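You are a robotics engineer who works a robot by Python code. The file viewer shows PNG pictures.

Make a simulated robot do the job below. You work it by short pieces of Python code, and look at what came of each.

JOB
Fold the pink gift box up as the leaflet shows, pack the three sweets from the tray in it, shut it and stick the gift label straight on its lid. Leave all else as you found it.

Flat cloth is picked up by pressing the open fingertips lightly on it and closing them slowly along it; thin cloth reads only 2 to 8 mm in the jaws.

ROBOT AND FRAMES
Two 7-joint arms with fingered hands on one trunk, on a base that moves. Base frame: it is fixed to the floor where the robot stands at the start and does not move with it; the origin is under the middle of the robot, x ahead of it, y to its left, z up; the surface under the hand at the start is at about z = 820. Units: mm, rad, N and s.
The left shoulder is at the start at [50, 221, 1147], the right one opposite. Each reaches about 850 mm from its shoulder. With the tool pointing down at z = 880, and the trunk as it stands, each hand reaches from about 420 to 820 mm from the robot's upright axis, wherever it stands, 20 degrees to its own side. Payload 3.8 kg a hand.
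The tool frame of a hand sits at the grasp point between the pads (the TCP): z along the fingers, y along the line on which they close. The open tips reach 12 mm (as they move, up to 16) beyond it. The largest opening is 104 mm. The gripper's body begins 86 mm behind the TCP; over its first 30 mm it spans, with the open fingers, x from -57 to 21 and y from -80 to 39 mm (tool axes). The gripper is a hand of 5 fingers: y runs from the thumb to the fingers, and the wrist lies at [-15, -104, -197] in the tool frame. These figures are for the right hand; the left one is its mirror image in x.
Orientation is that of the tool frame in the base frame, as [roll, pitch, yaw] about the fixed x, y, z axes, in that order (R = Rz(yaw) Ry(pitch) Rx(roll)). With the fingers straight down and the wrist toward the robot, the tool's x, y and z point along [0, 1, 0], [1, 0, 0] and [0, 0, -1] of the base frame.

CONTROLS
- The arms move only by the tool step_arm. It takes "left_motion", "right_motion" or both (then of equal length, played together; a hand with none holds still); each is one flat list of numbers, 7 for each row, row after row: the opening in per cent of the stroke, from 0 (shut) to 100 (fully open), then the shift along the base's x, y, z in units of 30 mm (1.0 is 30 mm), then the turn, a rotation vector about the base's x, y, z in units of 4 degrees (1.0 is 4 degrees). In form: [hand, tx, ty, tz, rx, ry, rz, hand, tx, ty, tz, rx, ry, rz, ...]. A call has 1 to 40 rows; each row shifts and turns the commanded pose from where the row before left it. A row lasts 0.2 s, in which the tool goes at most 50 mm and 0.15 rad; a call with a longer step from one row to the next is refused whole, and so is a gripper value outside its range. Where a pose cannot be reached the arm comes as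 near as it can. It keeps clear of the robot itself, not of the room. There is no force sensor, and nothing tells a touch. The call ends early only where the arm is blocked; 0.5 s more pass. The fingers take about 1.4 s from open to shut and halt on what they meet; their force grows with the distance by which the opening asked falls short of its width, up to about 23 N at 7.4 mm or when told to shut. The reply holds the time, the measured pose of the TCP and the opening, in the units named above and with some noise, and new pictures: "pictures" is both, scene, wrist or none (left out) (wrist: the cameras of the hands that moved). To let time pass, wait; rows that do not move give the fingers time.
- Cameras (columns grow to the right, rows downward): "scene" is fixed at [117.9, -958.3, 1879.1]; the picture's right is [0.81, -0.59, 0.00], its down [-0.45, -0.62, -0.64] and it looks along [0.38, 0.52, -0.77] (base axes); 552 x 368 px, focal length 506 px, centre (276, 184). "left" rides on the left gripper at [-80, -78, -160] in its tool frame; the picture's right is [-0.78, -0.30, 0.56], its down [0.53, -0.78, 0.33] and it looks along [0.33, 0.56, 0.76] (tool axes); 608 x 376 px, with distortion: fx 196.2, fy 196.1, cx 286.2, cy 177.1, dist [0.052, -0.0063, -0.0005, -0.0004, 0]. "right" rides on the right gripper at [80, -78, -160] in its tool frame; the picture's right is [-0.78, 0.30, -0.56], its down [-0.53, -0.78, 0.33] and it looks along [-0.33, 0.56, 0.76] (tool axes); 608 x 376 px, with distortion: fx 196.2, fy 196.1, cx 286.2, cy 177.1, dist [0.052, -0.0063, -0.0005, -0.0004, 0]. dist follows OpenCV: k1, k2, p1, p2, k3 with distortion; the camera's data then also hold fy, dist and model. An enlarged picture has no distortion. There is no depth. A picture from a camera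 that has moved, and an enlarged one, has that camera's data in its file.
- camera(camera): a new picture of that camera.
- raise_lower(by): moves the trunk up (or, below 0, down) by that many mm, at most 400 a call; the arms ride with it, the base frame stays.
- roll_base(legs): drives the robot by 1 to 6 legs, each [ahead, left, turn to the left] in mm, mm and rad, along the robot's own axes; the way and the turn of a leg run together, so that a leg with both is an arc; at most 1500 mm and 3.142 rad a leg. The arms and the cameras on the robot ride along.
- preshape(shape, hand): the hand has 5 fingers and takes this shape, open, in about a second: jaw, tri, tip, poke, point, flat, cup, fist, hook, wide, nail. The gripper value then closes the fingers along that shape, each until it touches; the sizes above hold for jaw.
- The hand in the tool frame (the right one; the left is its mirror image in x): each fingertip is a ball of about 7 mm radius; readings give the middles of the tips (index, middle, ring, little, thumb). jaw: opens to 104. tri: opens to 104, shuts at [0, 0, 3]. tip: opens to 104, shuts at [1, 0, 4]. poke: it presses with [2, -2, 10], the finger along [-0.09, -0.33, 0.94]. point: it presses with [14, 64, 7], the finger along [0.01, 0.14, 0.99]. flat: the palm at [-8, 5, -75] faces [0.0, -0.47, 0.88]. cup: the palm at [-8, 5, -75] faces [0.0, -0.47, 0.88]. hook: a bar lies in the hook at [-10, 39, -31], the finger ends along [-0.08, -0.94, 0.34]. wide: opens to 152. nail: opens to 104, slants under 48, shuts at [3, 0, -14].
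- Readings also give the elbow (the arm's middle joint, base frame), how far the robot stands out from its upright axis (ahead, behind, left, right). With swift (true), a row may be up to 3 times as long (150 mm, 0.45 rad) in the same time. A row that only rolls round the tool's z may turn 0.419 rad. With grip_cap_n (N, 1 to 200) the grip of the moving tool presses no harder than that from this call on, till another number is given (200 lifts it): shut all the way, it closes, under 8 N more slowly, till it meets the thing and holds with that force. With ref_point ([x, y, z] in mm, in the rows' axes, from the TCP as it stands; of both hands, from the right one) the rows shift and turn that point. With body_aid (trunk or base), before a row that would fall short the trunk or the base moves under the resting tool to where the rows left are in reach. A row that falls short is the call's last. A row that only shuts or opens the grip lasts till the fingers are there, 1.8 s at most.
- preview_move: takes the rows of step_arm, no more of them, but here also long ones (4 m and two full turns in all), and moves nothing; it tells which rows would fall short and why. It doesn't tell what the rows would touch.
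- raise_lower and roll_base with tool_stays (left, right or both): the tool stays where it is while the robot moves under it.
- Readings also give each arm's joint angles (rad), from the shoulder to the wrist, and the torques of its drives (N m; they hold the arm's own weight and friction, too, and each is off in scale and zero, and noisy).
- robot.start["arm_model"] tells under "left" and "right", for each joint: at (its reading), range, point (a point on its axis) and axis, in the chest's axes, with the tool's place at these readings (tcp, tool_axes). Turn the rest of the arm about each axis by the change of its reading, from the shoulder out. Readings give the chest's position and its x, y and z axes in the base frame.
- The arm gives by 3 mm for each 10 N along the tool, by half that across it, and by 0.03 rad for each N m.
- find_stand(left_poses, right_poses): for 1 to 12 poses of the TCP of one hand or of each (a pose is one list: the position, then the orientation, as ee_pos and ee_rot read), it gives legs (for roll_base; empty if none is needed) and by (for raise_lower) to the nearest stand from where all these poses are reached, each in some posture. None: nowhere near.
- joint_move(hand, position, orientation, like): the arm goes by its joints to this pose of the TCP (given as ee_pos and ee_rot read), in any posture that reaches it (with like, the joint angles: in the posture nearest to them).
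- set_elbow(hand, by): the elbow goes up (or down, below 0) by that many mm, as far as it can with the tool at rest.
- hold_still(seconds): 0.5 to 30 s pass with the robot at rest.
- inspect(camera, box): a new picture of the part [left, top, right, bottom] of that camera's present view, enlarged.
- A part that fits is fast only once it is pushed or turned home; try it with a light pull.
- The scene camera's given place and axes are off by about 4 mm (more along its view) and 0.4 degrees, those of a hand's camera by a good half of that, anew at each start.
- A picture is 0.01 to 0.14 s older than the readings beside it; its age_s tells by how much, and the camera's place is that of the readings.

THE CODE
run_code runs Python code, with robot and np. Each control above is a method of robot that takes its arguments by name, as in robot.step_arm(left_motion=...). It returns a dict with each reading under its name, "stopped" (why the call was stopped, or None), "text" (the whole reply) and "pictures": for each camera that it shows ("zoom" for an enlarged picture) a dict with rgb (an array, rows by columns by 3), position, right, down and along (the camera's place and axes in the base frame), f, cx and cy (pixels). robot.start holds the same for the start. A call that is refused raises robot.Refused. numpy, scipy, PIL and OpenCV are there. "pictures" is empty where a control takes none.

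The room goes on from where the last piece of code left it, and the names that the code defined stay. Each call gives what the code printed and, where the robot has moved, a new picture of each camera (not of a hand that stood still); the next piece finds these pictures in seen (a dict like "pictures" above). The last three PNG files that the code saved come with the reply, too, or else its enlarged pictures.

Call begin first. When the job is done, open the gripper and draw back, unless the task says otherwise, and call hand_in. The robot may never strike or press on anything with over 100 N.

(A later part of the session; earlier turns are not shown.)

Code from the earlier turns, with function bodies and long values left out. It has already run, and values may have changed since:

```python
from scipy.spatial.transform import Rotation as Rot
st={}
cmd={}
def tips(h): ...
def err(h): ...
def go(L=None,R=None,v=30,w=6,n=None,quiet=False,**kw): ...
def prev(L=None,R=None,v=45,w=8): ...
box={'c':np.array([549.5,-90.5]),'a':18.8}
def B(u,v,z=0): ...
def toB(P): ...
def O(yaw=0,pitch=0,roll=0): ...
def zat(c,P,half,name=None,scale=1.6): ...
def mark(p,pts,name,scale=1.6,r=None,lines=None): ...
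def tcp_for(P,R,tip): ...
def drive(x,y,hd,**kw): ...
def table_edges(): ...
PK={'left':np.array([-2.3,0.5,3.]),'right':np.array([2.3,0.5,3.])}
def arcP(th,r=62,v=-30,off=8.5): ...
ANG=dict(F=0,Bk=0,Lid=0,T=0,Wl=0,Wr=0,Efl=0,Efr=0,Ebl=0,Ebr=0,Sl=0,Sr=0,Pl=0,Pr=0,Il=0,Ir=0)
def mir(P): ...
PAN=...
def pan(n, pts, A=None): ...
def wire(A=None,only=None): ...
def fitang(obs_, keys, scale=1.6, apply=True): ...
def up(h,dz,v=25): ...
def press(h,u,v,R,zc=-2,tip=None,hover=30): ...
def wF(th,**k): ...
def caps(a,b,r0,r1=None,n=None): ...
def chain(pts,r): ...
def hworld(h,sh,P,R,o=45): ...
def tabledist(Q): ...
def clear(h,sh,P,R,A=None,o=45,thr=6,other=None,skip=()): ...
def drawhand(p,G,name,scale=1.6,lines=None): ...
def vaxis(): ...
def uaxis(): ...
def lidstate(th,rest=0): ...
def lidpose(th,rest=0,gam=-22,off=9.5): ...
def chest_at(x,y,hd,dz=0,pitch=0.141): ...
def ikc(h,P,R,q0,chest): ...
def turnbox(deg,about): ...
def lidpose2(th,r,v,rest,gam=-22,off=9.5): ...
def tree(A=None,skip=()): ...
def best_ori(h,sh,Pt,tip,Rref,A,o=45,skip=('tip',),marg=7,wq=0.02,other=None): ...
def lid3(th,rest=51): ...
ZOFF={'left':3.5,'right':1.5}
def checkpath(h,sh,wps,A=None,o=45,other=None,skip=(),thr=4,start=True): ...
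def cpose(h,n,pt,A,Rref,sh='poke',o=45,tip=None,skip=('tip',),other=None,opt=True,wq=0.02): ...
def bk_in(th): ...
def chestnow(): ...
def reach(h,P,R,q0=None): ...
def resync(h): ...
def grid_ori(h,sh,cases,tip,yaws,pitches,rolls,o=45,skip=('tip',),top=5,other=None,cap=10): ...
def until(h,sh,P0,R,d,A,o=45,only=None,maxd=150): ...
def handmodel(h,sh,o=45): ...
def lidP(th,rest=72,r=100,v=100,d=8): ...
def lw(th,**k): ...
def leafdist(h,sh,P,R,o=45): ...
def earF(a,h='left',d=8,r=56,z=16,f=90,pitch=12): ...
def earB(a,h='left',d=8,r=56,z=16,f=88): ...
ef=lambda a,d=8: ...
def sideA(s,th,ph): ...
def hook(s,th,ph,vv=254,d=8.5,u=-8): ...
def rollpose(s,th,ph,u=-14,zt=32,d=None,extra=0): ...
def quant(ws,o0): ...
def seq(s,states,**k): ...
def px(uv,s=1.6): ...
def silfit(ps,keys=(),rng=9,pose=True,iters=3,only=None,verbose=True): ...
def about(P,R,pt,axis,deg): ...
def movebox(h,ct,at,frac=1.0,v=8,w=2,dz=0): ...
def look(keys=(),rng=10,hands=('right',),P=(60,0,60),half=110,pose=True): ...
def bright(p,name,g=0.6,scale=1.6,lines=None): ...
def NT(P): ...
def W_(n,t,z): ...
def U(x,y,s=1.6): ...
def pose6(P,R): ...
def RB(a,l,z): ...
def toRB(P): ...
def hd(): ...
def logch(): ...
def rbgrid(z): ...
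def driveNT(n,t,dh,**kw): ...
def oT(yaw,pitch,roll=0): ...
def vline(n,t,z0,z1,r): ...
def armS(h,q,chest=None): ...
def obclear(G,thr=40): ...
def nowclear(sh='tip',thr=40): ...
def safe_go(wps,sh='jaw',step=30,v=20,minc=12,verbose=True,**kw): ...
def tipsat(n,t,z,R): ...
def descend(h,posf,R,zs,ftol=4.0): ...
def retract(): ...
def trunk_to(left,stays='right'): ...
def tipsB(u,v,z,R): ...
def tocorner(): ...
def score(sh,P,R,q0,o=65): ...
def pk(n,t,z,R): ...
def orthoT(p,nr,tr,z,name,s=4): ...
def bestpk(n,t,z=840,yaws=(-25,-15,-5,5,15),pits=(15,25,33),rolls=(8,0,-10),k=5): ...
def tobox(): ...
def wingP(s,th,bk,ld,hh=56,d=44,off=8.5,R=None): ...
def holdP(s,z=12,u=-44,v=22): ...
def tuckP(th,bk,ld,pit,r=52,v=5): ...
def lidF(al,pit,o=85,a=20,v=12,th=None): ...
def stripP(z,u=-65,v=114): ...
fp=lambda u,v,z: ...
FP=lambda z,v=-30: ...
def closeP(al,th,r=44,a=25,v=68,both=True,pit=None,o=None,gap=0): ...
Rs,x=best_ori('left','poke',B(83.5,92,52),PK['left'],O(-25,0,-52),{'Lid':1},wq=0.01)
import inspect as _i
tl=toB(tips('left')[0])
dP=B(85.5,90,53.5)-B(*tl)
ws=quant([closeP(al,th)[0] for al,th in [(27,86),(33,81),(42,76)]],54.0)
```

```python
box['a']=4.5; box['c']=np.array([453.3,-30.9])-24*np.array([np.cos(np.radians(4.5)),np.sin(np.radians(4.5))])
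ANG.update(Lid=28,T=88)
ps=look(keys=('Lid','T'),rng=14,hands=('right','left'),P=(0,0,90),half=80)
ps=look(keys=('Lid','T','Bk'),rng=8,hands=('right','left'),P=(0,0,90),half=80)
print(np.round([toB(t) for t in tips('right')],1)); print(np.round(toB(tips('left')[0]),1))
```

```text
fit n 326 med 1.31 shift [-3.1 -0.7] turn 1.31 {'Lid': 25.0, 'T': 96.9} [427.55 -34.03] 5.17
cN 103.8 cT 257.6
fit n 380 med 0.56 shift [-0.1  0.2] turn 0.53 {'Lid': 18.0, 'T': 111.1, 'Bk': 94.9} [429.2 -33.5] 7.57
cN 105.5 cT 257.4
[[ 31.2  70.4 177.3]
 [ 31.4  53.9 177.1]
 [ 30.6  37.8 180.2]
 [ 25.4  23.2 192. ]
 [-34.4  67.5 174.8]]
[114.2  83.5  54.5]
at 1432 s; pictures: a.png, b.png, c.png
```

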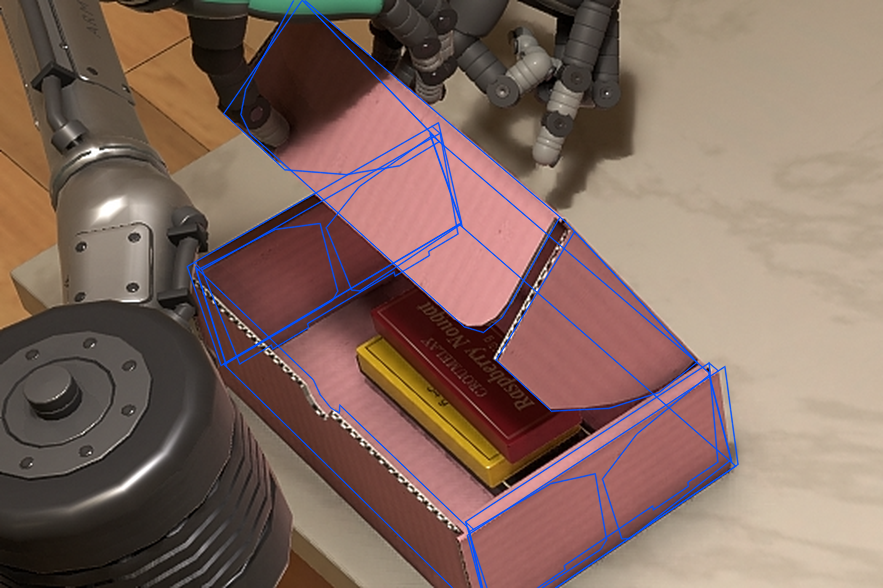

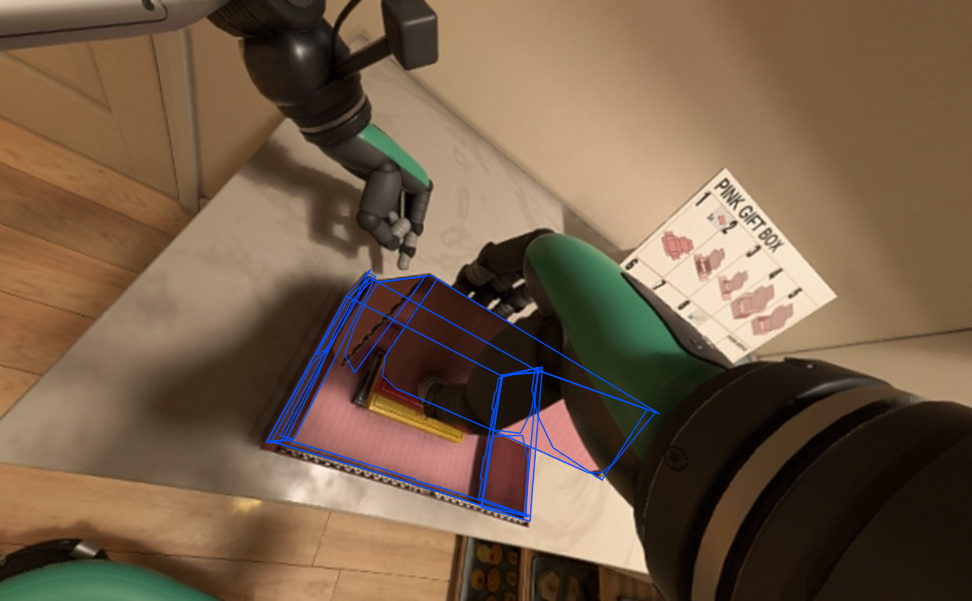

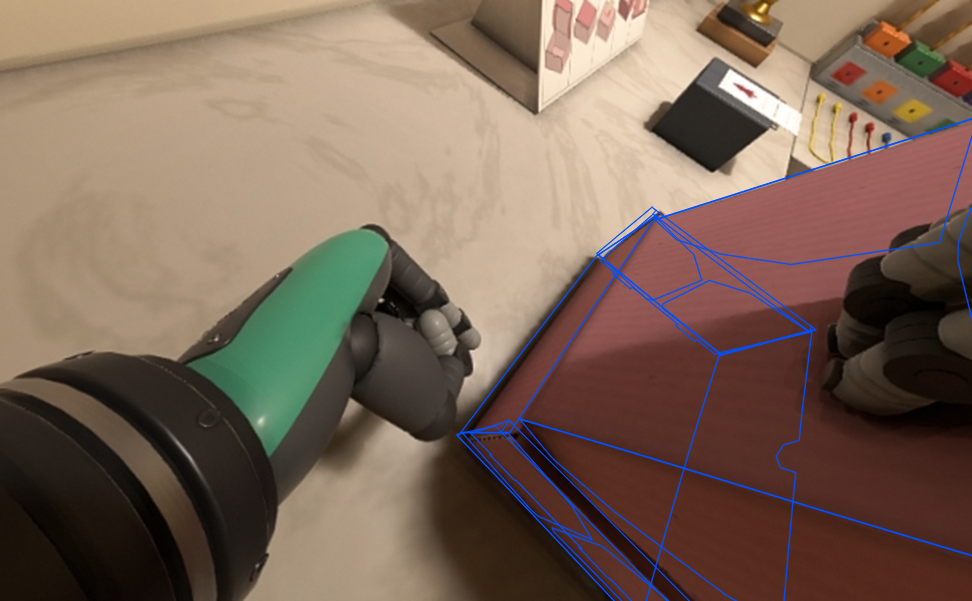

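```python
box['a']=6.0; box['c']=np.array([426.5,-33.0]); ANG.update(Lid=22.5,T=108,Bk=90.5)
P0,R0=cmd['right'][0].copy(),cmd['right'][1]
go(R=[(P0+np.array([4,0,12.0]),R0,52)],v=15,w=4)
ANG.update(Lid=20,T=102)
ps=look(keys=('Lid','T'),rng=8,hands=('right','left'),P=(0,0,90),half=80)
print(np.round([toB(t) for t in tips('right')],1)); print(np.round(toB(tips('left')[0]),1))
p1=zat('left',B(50,108,75),45); mark(p1,[],'c.png',lines=[])
```

```text
right pos [ 416.6   31.8 1003. ] err [-0.92 -2.37  0.77] rot err [-0.05 -0.11 -0.05] w 54.2
fit n 444 med 0.71 shift [0.9 0.4] turn 0.04 {'Lid': 21.2, 'T': 105.8} [423.99 -34.11] 7.42
cN 100.2 cT 257.1
[[ 37.6  69.5 180.9]
 [ 37.9  53.2 182.6]
 [ 36.9  37.2 185.8]
 [ 31.4  22.7 197.5]
 [-30.8  67.4 181.8]]
[119.3  83.9  54.7]
at 1433 s; pictures: scene, right, a.png, b.png, c.png
```

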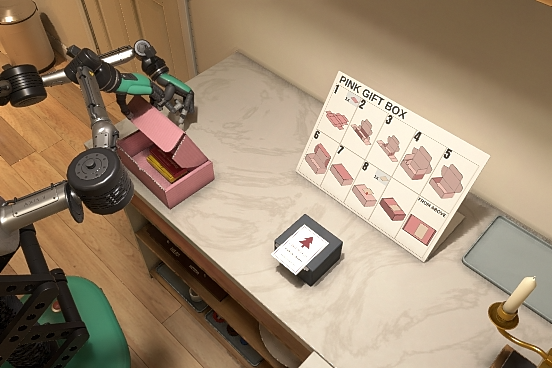

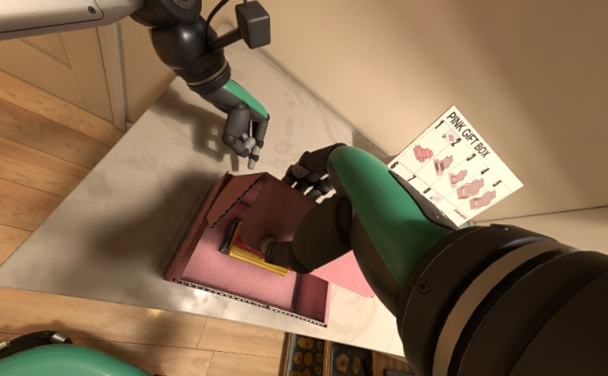

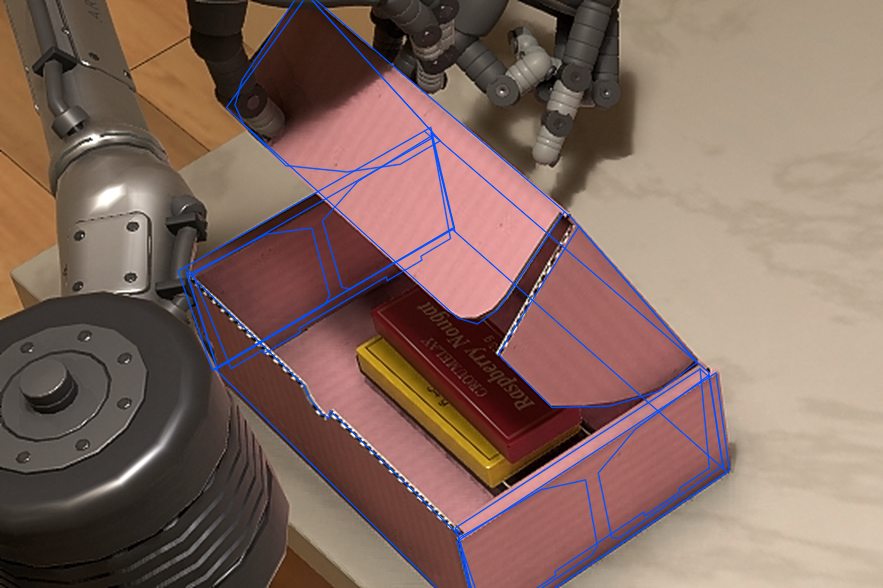

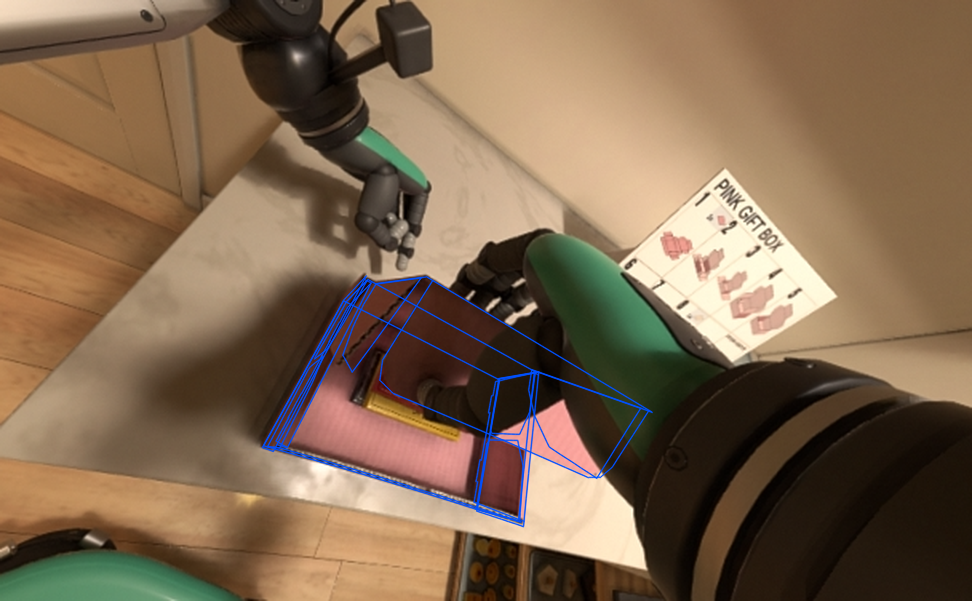

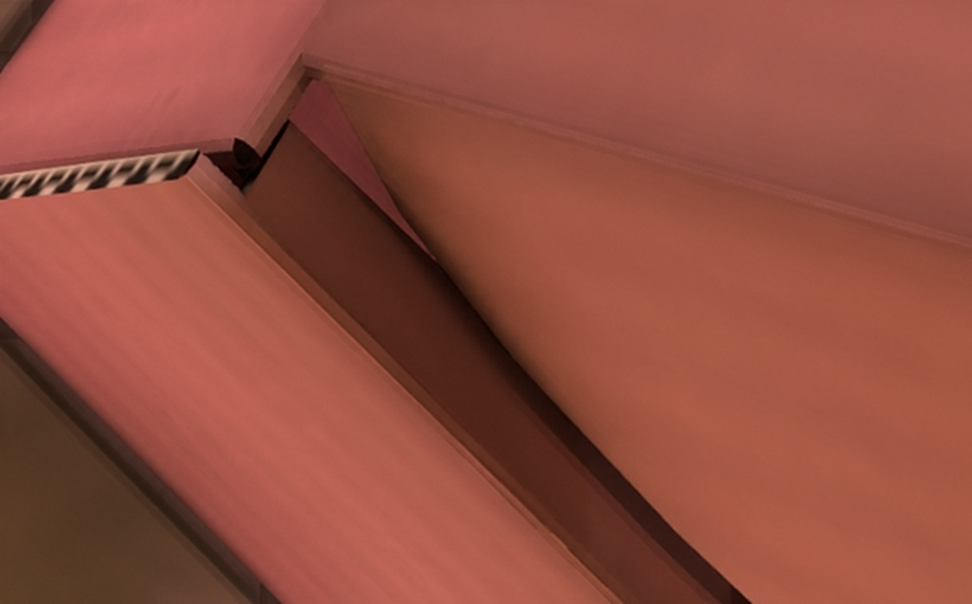

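```python
print(np.round(st['left_joint_angles'],2) if 'left_joint_angles' in st else [k for k in st])
print(Rs.as_matrix().round(2))
```

```text
['stopped', 'text', 'clock', 'left_ee_pos', 'left_ee_rot', 'left_gripper_width', 'left_shape', 'left_fingertips', 'left_joint angles', 'left_joint torques', 'left_elbow', 'right_ee_pos', 'right_ee_rot', 'right_gripper_width', 'right_shape', 'right_fingertips', 'right_joint angles', 'right_joint torques', 'right_elbow', "left joints allow a turn about the tool's z of", "right joints allow a turn about the tool's z of", 'trunk travel left (down, up)', 'robot x, y, heading', 'stands out', 'chest position', 'chest axes', 'right hand out of reach, approached as far as the arm can', 'left hand out of reach, approached as far as the arm can', 'cut short']
[[ 0.16  0.88 -0.44]
 [ 0.66 -0.43 -0.61]
 [-0.73 -0.2  -0.65]]
at 1433 s; pictures: none, as the robot has not moved
```

```python
ANG.update(Lid=20,T=104,Wl=79,Wr=88,Bk=90.5)
oth=hworld('right','jaw',cmd['right'][0],cmd['right'][1],52)
print(np.round(st['left_joint angles'],2))
for yaw in (0,-15,-30):
  for roll in (-50,-62):
    Rw=O(yaw,0,roll)
    w0=wingP(1,79,90.5,20,hh=72,d=38,off=30,R=Rw)[0]; w1=wingP(1,95,90.5,20,hh=72,d=38,R=Rw)[0]; w2=wingP(1,95,90.5,34,hh=72,d=38,R=Rw)[0]
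    mid=(tcp_for(B(115,150,90),Rs,PK['left']),Rs)
    print(yaw,roll); checkpath('left','poke',[mid,w0],other=oth,o=0)
    print(clear('left','poke',w1[0]-[0,0,ZOFF['left']],w1[1],{'Wl':95,'Lid':20},o=0,other=oth), clear('left','poke',w2[0]-[0,0,ZOFF['left']],w2[1],{'Wl':95,'Lid':34},o=0))
    prev(L=[mid,w0,w1,w2])
```

```text
[ 1.09  0.4  -0.58  0.87  1.51 -1.3   0.03]
Traceback (most recent call last):
  File "code235", line 6, in <module>
    Rw=O(yaw,0,roll)
  File "code11", line 9, in O
    def O(yaw=0,pitch=0,roll=0): return ori(box['a']+yaw,pitch,roll)
                                        ~~~^^^^^^^^^^^^^^^^^^^^^^^^^
  File "code7", line 6, in ori
    return Rot.from_euler('z',yaw,degrees=True)*Rot.from_euler('x',roll,degrees=True)*Rot.from_euler('y',-pitch,degrees=True)*Rot.from_matrix(R0)
                                                                                                                              ~~~~~~~~~~~~~~~^^^^
ValueError: setting an array element with a sequence.
at 1433 s; pictures: none, as the robot has not moved
```

```python
R0=np.array([[0,1,0],[1,0,0],[0,0,-1.0]])
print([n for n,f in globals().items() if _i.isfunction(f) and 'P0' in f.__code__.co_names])
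for yaw in (0,-20):
  for roll in (-50,-62):
    Rw=O(yaw,0,roll)
    w0=wingP(1,79,90.5,20,hh=72,d=38,off=30,R=Rw)[0]; w1=wingP(1,95,90.5,20,hh=72,d=38,R=Rw)[0]; w2=wingP(1,95,90.5,34,hh=72,d=38,R=Rw)[0]
    mid=(tcp_for(B(115,150,90),Rs,PK['left']),Rs)
    print(yaw,roll); checkpath('left','poke',[mid,w0],other=oth,o=0)
    print(clear('left','poke',w1[0]-[0,0,ZOFF['left']],w1[1],{'Wl':95,'Lid':20},o=0,other=oth), clear('left','poke',w2[0]-[0,0,ZOFF['left']],w2[1],{'Wl':95,'Lid':34},o=0))
    prev(L=[mid,w0,w1,w2])
```

```text
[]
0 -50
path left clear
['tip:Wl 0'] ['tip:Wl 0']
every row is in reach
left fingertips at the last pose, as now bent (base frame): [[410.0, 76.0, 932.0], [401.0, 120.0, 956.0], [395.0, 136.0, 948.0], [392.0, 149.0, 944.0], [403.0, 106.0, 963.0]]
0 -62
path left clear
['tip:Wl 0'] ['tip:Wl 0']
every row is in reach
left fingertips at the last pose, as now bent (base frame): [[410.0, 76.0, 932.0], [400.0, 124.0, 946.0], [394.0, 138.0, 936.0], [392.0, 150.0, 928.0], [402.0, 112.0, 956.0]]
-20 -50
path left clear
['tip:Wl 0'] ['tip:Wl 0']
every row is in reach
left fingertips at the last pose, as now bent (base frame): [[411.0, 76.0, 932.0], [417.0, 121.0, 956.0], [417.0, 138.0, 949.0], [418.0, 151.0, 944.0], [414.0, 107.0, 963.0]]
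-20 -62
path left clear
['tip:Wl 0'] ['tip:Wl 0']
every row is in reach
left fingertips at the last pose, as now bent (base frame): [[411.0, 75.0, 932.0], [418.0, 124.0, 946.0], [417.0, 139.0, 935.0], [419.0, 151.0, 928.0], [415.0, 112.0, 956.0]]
at 1433 s; pictures: scene
```

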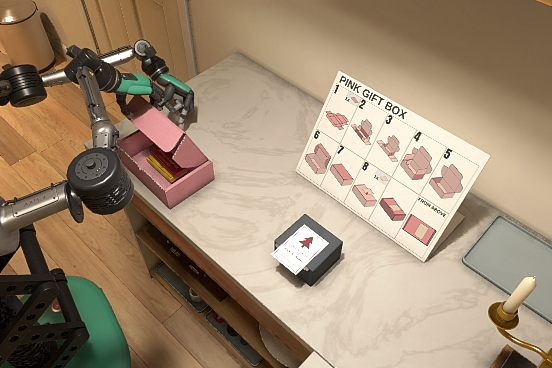

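```python
go(R=[(cmd['right'][0]+np.r_[5*uaxis()[:2],2.5],None,52)],v=15,quiet=True)
Rw=O(-15,0,-55)
w0=wingP(1,79,90.5,19,hh=72,d=38,off=25,R=Rw)[0]; w1=wingP(1,95,90.5,19,hh=72,d=38,R=Rw)[0]
go(L=[mid,w0],v=30,w=6,quiet=True)
go(L=[w1],v=10)
ANG.update(Lid=19,Wl=93)
ps=look(keys=('Lid','T','Wl'),rng=8,hands=('right','left'),P=(0,0,90),half=80)
print(np.round([toB(t) for t in tips('right')],1)); print(np.round(toB(tips('left')[0]),1))
p1=zat('left',B(50,108,75),60); mark(p1,[],'c.png',lines=[])
```

```text
left pos [424.5  81.8 948.7] err [ 2.39  1.26 -0.62] rot err [ 0.24  0.09 -0.2 ] w 0.2
fit n 497 med 0.61 shift [0.3 0.1] turn 0.01 {'Lid': 19.4, 'T': 107.5, 'Wl': 99.6} [425.19 -34.32] 7.92
cN 101.4 cT 257.5
[[ 43.   70.5 184. ]
 [ 40.5  52.8 184.4]
 [ 41.3  36.9 188.2]
 [ 37.8  22.3 200.3]
 [-22.7  67.8 184.9]]
[ 13.3 111.6 130.4]
at 1437 s; pictures: scene, right, left, a.png, b.png, c.png
```

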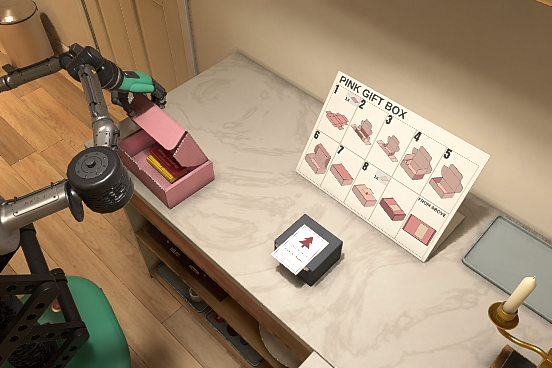

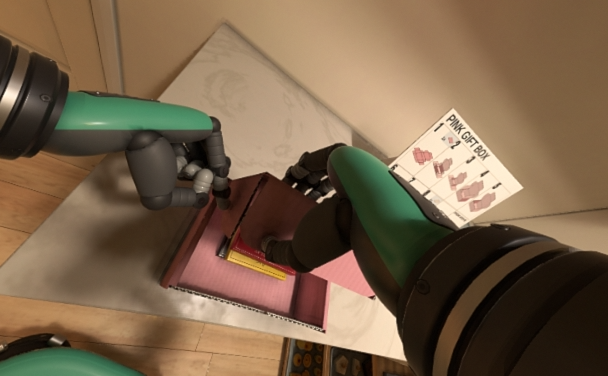

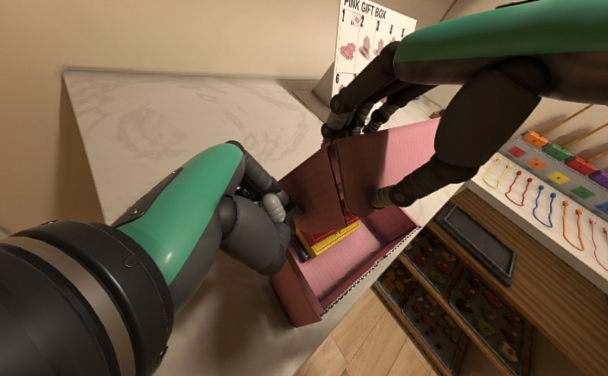

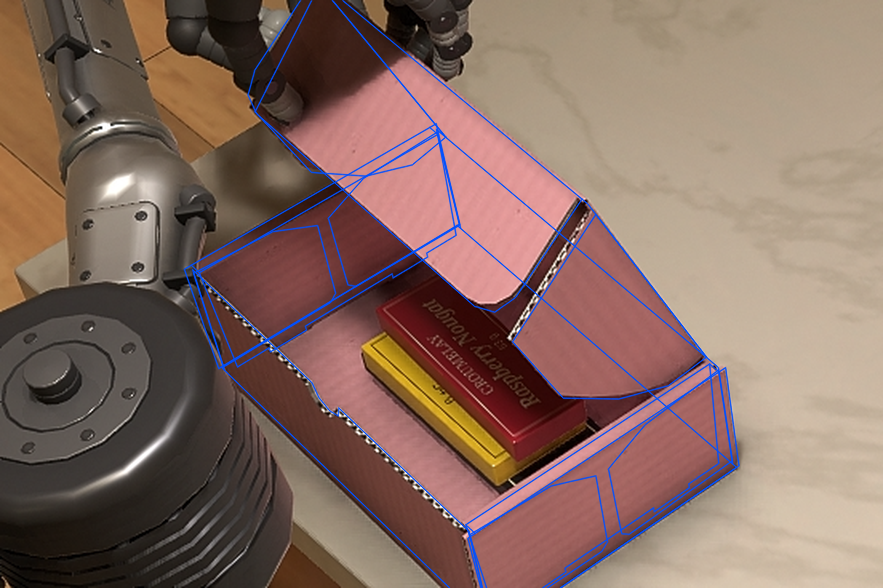

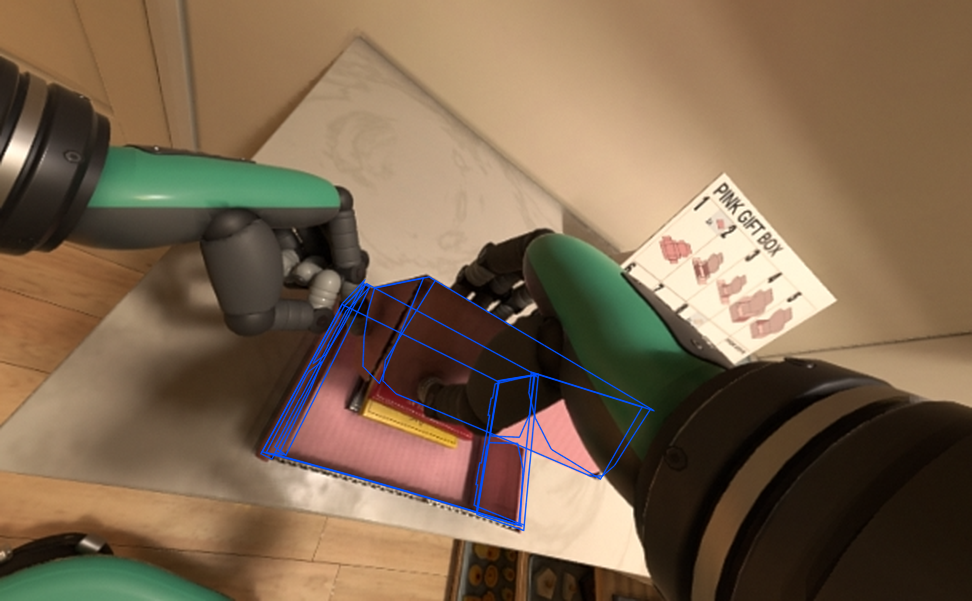

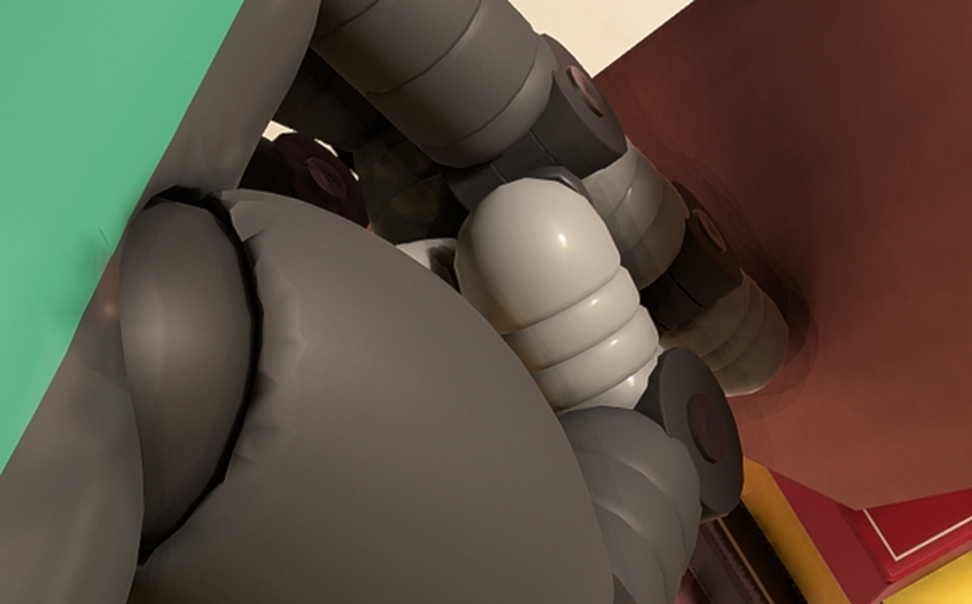

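```python
def hinge(P,R,da,rot=True):
    H=B(72.9,0,73.0); ax=np.r_[vaxis()[:2],0]; Q=Rot.from_rotvec(-ax*np.radians(da))
    return H+Q.apply(P-H),(Q*R if rot else R)
Pr,Rr=cmd['right'][0].copy(),cmd['right'][1]
print(toB(hinge(Pr,Rr,17)[0]), toB(Pr))
das=[4,8,12,17]
WR=[hinge(Pr,Rr,d)+(52,) for d in das]
WL=[wingP(1,95,90.5,19.4+d,hh=72,d=38,R=Rw)[0] for d in das]
go(L=WL[:2],R=WR[:2],v=15,w=3)
e=err('right') if callable(err) else None
print(e)
```

```text
[-23.52  68.85 162.44] [  6.84  68.85 186.73]
left pos [415.5  80.1 939.6] err [ 0.47  0.81 -0.3 ] rot err [ 0.23 -0.01 -0.29] w 0.2
right pos [407.5  30.9 994.5] err [ 0.06 -1.83  0.07] rot err [-0.06 -0.21  0.08] w 51.8
(array([ 0.06, -1.83,  0.07]), array([-0.06, -0.21,  0.08]))
at 1438 s; pictures: scene, right, left
```

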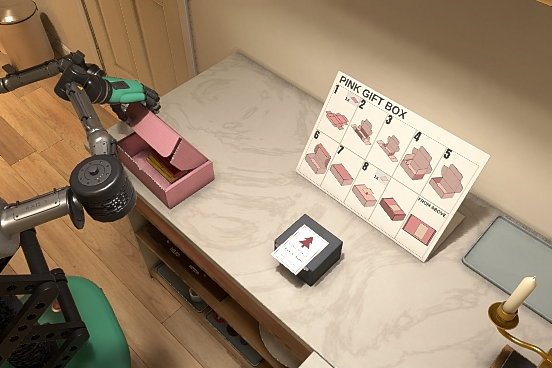

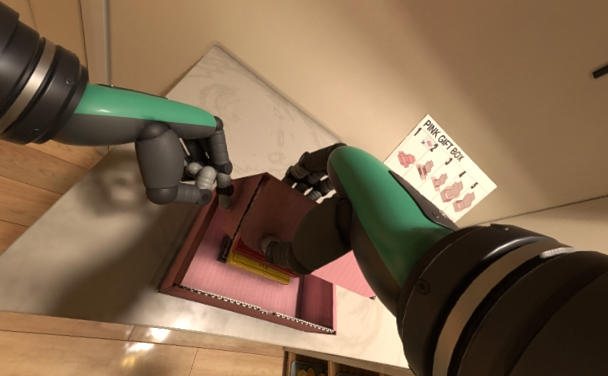

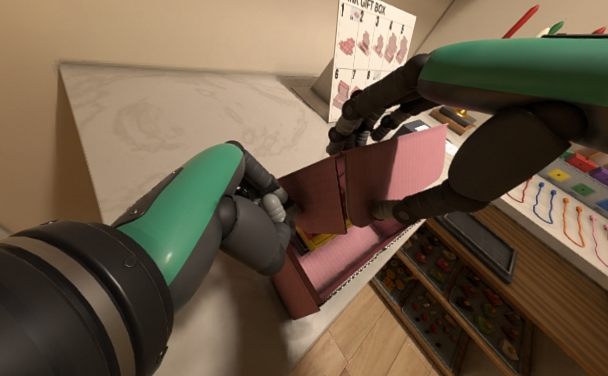

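```python
go(L=WL[2:],R=WR[2:],v=15,w=3)
ANG.update(Lid=36,Wl=96)
ps=look(keys=('Lid','T'),rng=8,hands=('right','left'),P=(0,0,70),half=80)
print(np.round([toB(t) for t in tips('right')],1)); print(np.round(toB(tips('left')[0]),1))
```

```text
left pos [410.4  79.  930.2] err [1.6  0.57 1.46] rot err [ 0.23 -0.01 -0.23] w 0.2
right pos [391.7  28.9 981. ] err [-0.7  -1.74  0.56] rot err [ 0.14  0.03 -0.2 ] w 49.9
fit n 441 med 0.6 shift [0.1 0.2] turn -0.03 {'Lid': 36.7, 'T': 108.4} [423.81 -34.44] 7.74
cN 100.0 cT 257.3
[[ 11.4  71.4 169.6]
 [  8.8  54.1 169.7]
 [  8.5  37.8 173. ]
 [  1.6  23.2 183.5]
 [-50.9  68.7 151.4]]
[  3.3 109.9 111.8]
at 1440 s; pictures: scene, right, left, a.png, b.png, c.png
```

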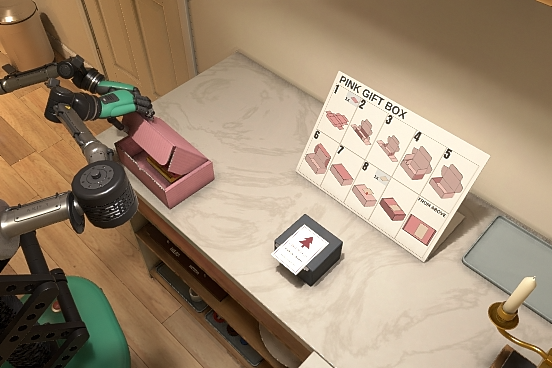

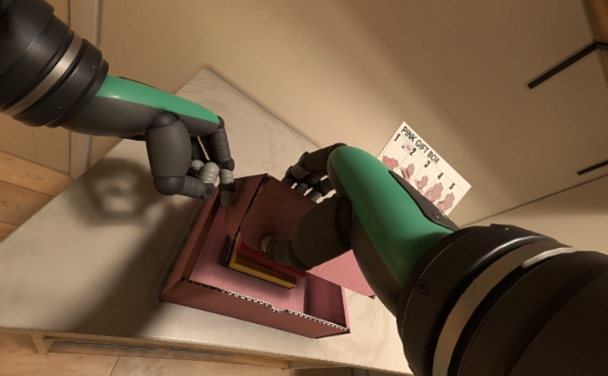

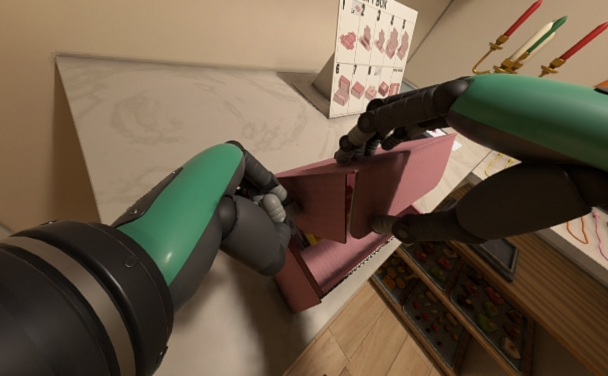

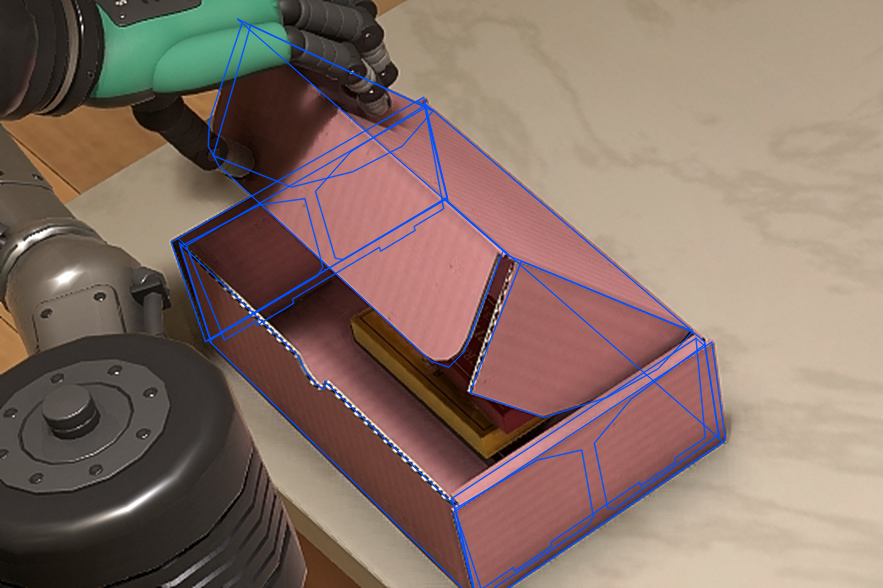

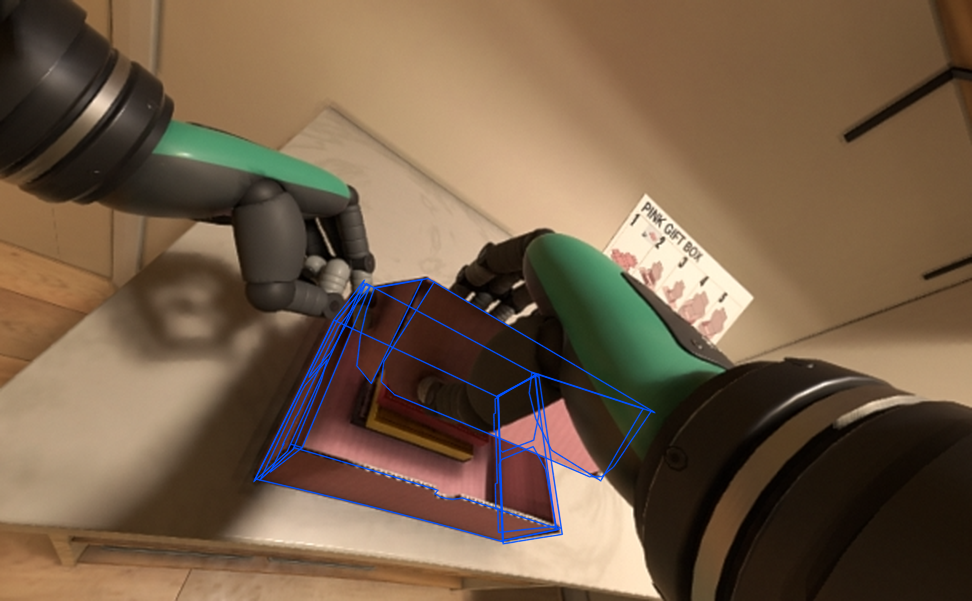

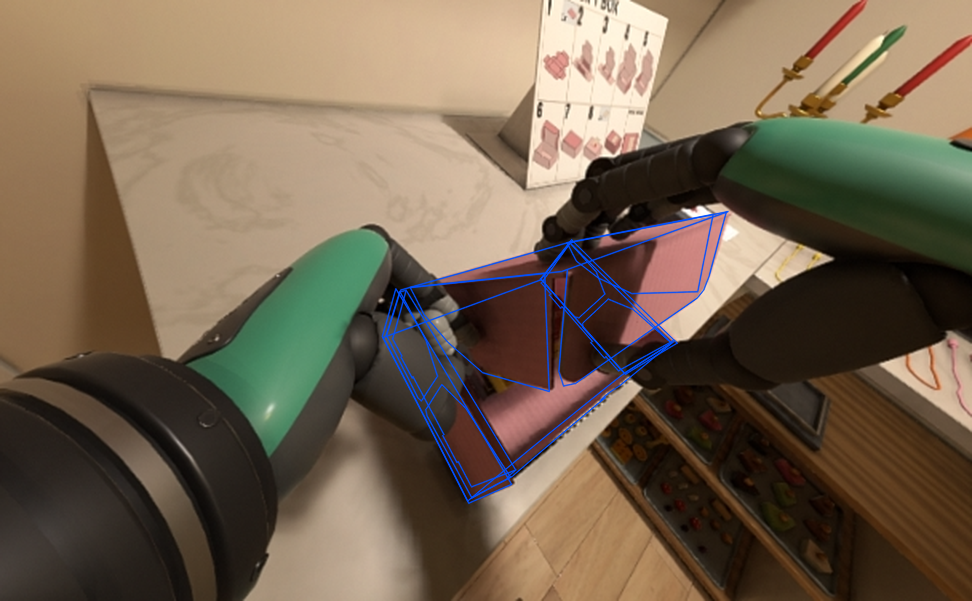

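```python
go(L=[(cmd['left'][0]+np.r_[25*vaxis()[:2],6],None)],v=20,quiet=True)
Pr,Rr=cmd['right'][0].copy(),cmd['right'][1]
WR=[hinge(Pr,Rr,d)+(52,) for d in (5,10,15,21,26,32)]
prev(R=WR)
print(np.round(st['right_joint angles'],2))
for d,w in zip((5,10,15,21,26,32),WR):
    print(d,clear('right','jaw',w[0]-[0,0,ZOFF['right']],w[1],{'Lid':36.7+d,'T':108},o=50,other=hworld('left','poke',cmd['left'][0],cmd['left'][1],0)), np.round(pan('T',(357,0,-1),{'Lid':36.7+d,'T':108}),1))
```

```text
every row is in reach
right fingertips at the last pose, as now bent (base frame): [[384.0, 32.0, 940.0], [385.0, 15.0, 939.0], [384.0, -1.0, 941.0], [376.0, -17.0, 947.0], [342.0, 24.0, 891.0]]
[ 1.8   0.35 -1.69  2.01  0.65 -1.44  1.64]
5 ['index:Lid 3', 'tip:Lid -3', 'ttip:T -0'] [-58.4   0.  122.4]
10 ['index:Lid 3', 'tip:Lid -3', 'ttip:T 0'] [-62.2   0.  110.8]
15 ['index:Lid 2', 'tip:Lid -4', 'ttip:T 0'] [-64.9   0.   98.9]
21 ['index:Lid 2', 'tip:Lid -4', 'ttip:T 1'] [-66.9   0.   84.3]
26 ['index:Lid 2', 'tip:Lid -4', 'ttip:T 1'] [-67.3   0.   72.1]
32 ['index:Lid 2', 'tip:Lid -4', 'ttip:F -6'] [-66.5   0.   57.4]
at 1440 s; pictures: scene, left
```

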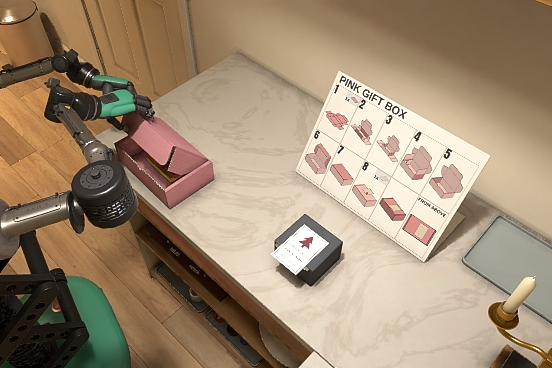

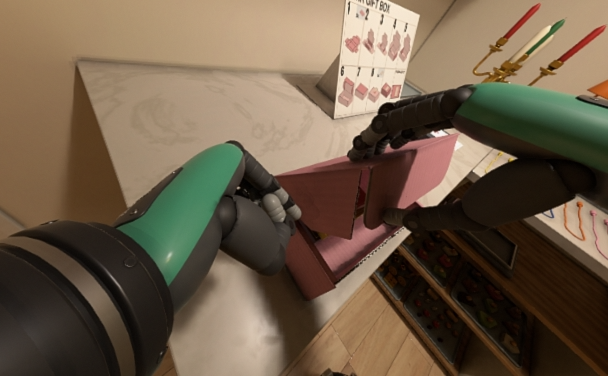

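```python
go(R=WR[:4],v=15,w=3)
ANG.update(Lid=57.5,Wl=88,Wr=88)
ps=look(keys=('Lid','T','F'),rng=8,hands=('right','left'),P=(-20,0,60),half=70)
print(np.round([toB(t) for t in tips('right')],1))
print(np.round(pan('T',(357,0,-1)),1),np.round(pan('F',(-146,50,1)),1))
p=zat('left',B(-70,70,78),70,'c.png')
```

```text
right pos [366.1  26.6 940.3] err [-0.81 -0.57 -0.06] rot err [-0.12  0.13  0.21] w 51.3
fit n 443 med 0.79 shift [0.1 0.1] turn -0.02 {'Lid': 57.8, 'T': 109.2, 'F': 90.9} [423.45 -32.3 ] 7.88
cN 100.0 cT 255.2
[[-18.7  70.7 140.8]
 [-21.2  52.9 141.1]
 [-22.5  37.1 143.2]
 [-32.6  22.5 150.6]
 [-71.6  68.2 100.2]]
[-65.6   0.   83.7] [-71.4  50.   73.5]
at 1442 s; pictures: scene, right, a.png, b.png, c.png
```

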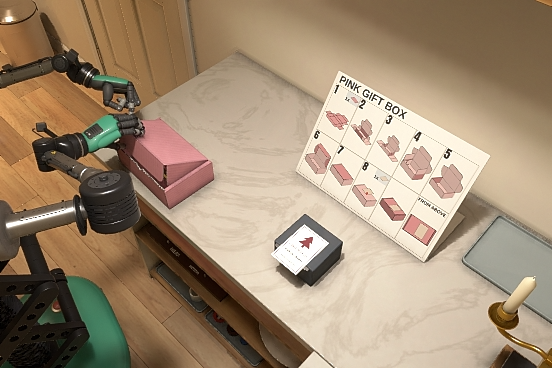

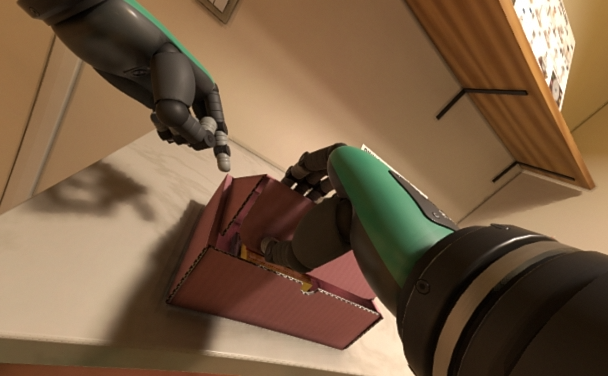

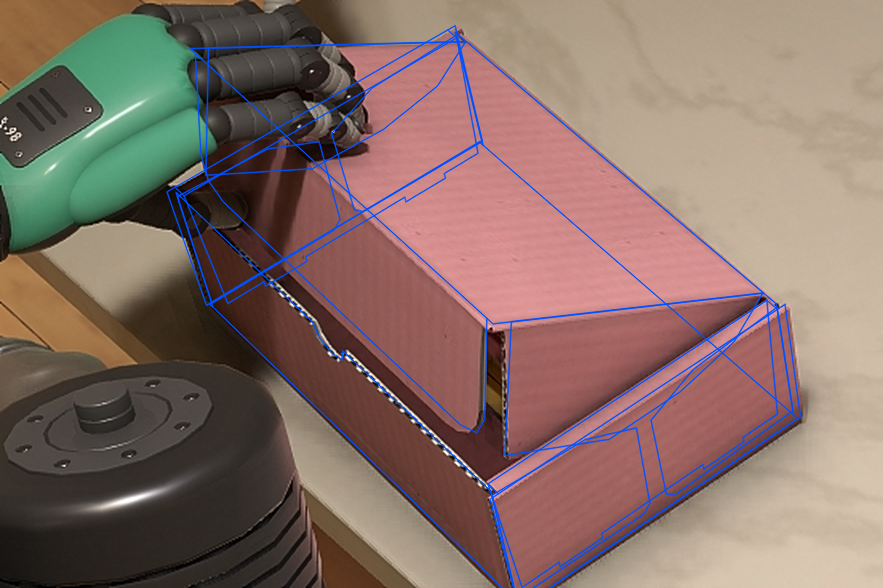

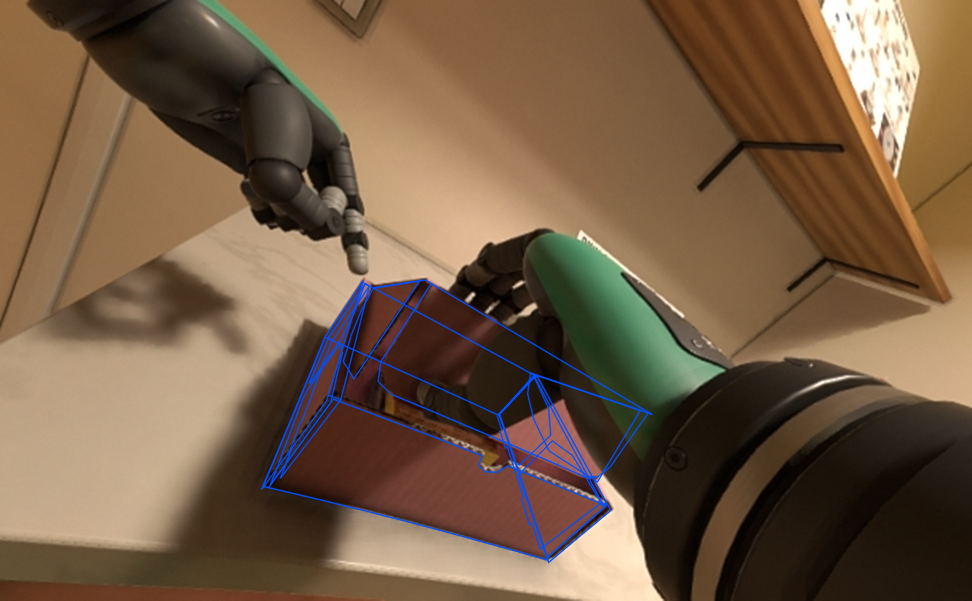

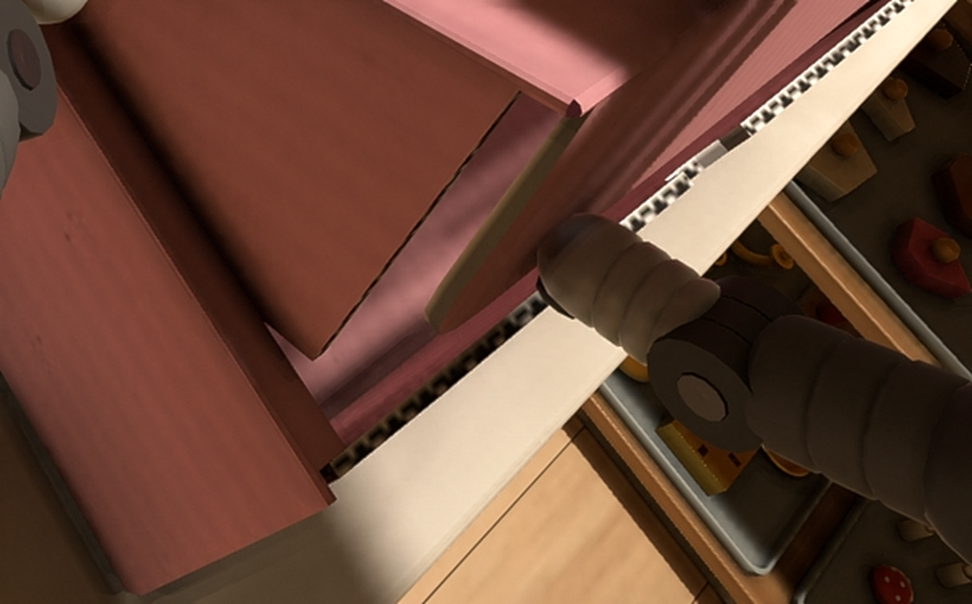

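```python
Pr,Rr=cmd['right'][0].copy(),cmd['right'][1]
tf=np.array(st['right_fingertips'],float); piv=(tf[0]+tf[1])/2; thb=tf[4]; print(piv,thb)
def lidw(al,dp,o=52):
    P,R=hinge(Pr,Rr,al-57.8); F=P+R.apply(piv)
    R2=Rot.from_rotvec(-np.r_[vaxis()[:2],0]*np.radians(dp))*R
    return F-R2.apply(piv),R2,o
SEQ=[(61,0),(63.8,0),(65.5,-6),(67.5,-14),(70,-24),(75,-34),(80,-44)]
WR=[lidw(*s) for s in SEQ]
for s,w in zip(SEQ,WR): print(s,np.round(toB(w[0]+w[1].apply(thb)),1),np.round(toB(w[0]+w[1].apply(piv)),1))
prev(R=WR)
go(R=WR[:5],v=12,w=3)
ANG.update(Lid=70,T=101)
ps=look(keys=('Lid','T','F'),rng=8,hands=('right','left'),P=(-20,0,60),half=70)
print(np.round([toB(t) for t in tips('right')],1))
p=zat('left',B(-70,70,78),70,'c.png')
```

```text
[-2.55 34.3   3.4 ] [  0.2 -31.7   3. ]
(61, 0) [-72.   68.7  92.2] [-22.8  62.1 135.8]
(63.8, 0) [-72.7  68.7  85.1] [-25.7  62.1 131. ]
(65.5, -6) [-77.7  68.7  85.8] [-27.4  62.1 128.1]
(67.5, -14) [-83.7  68.7  87.7] [-29.3  62.1 124.6]
(70, -24) [-90.2  68.7  90.6] [-31.4  62.1 120.1]
(75, -34) [-96.3  68.7  86.6] [-35.1  62.1 110.8]
(80, -44) [-101.    68.7   82.5] [-38.   62.1 101.2]
every row is in reach
right fingertips at the last pose, as now bent (base frame): [[377.0, 31.0, 919.0], [377.0, 14.0, 919.0], [378.0, -2.0, 922.0], [374.0, -17.0, 933.0], [314.0, 21.0, 900.0]]
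right pos [352.3  23.3 926.1] err [ 0.76 -1.74  0.45] rot err [ 0.1  -0.12  0.05] w 51.0
fit n 454 med 0.63 shift [-0.   0.1] turn -0.02 {'Lid': 69.3, 'T': 101.3, 'F': 91.3} [422.27 -33.46] 8.08
cN 98.7 cT 256.1
[[-28.1  69.5 120.2]
 [-30.7  52.5 121. ]
 [-31.6  36.7 123.2]
 [-40.1  22.1 132.5]
 [-86.7  68.   92.9]]
at 1445 s; pictures: scene, right, a.png, b.png, c.png
```

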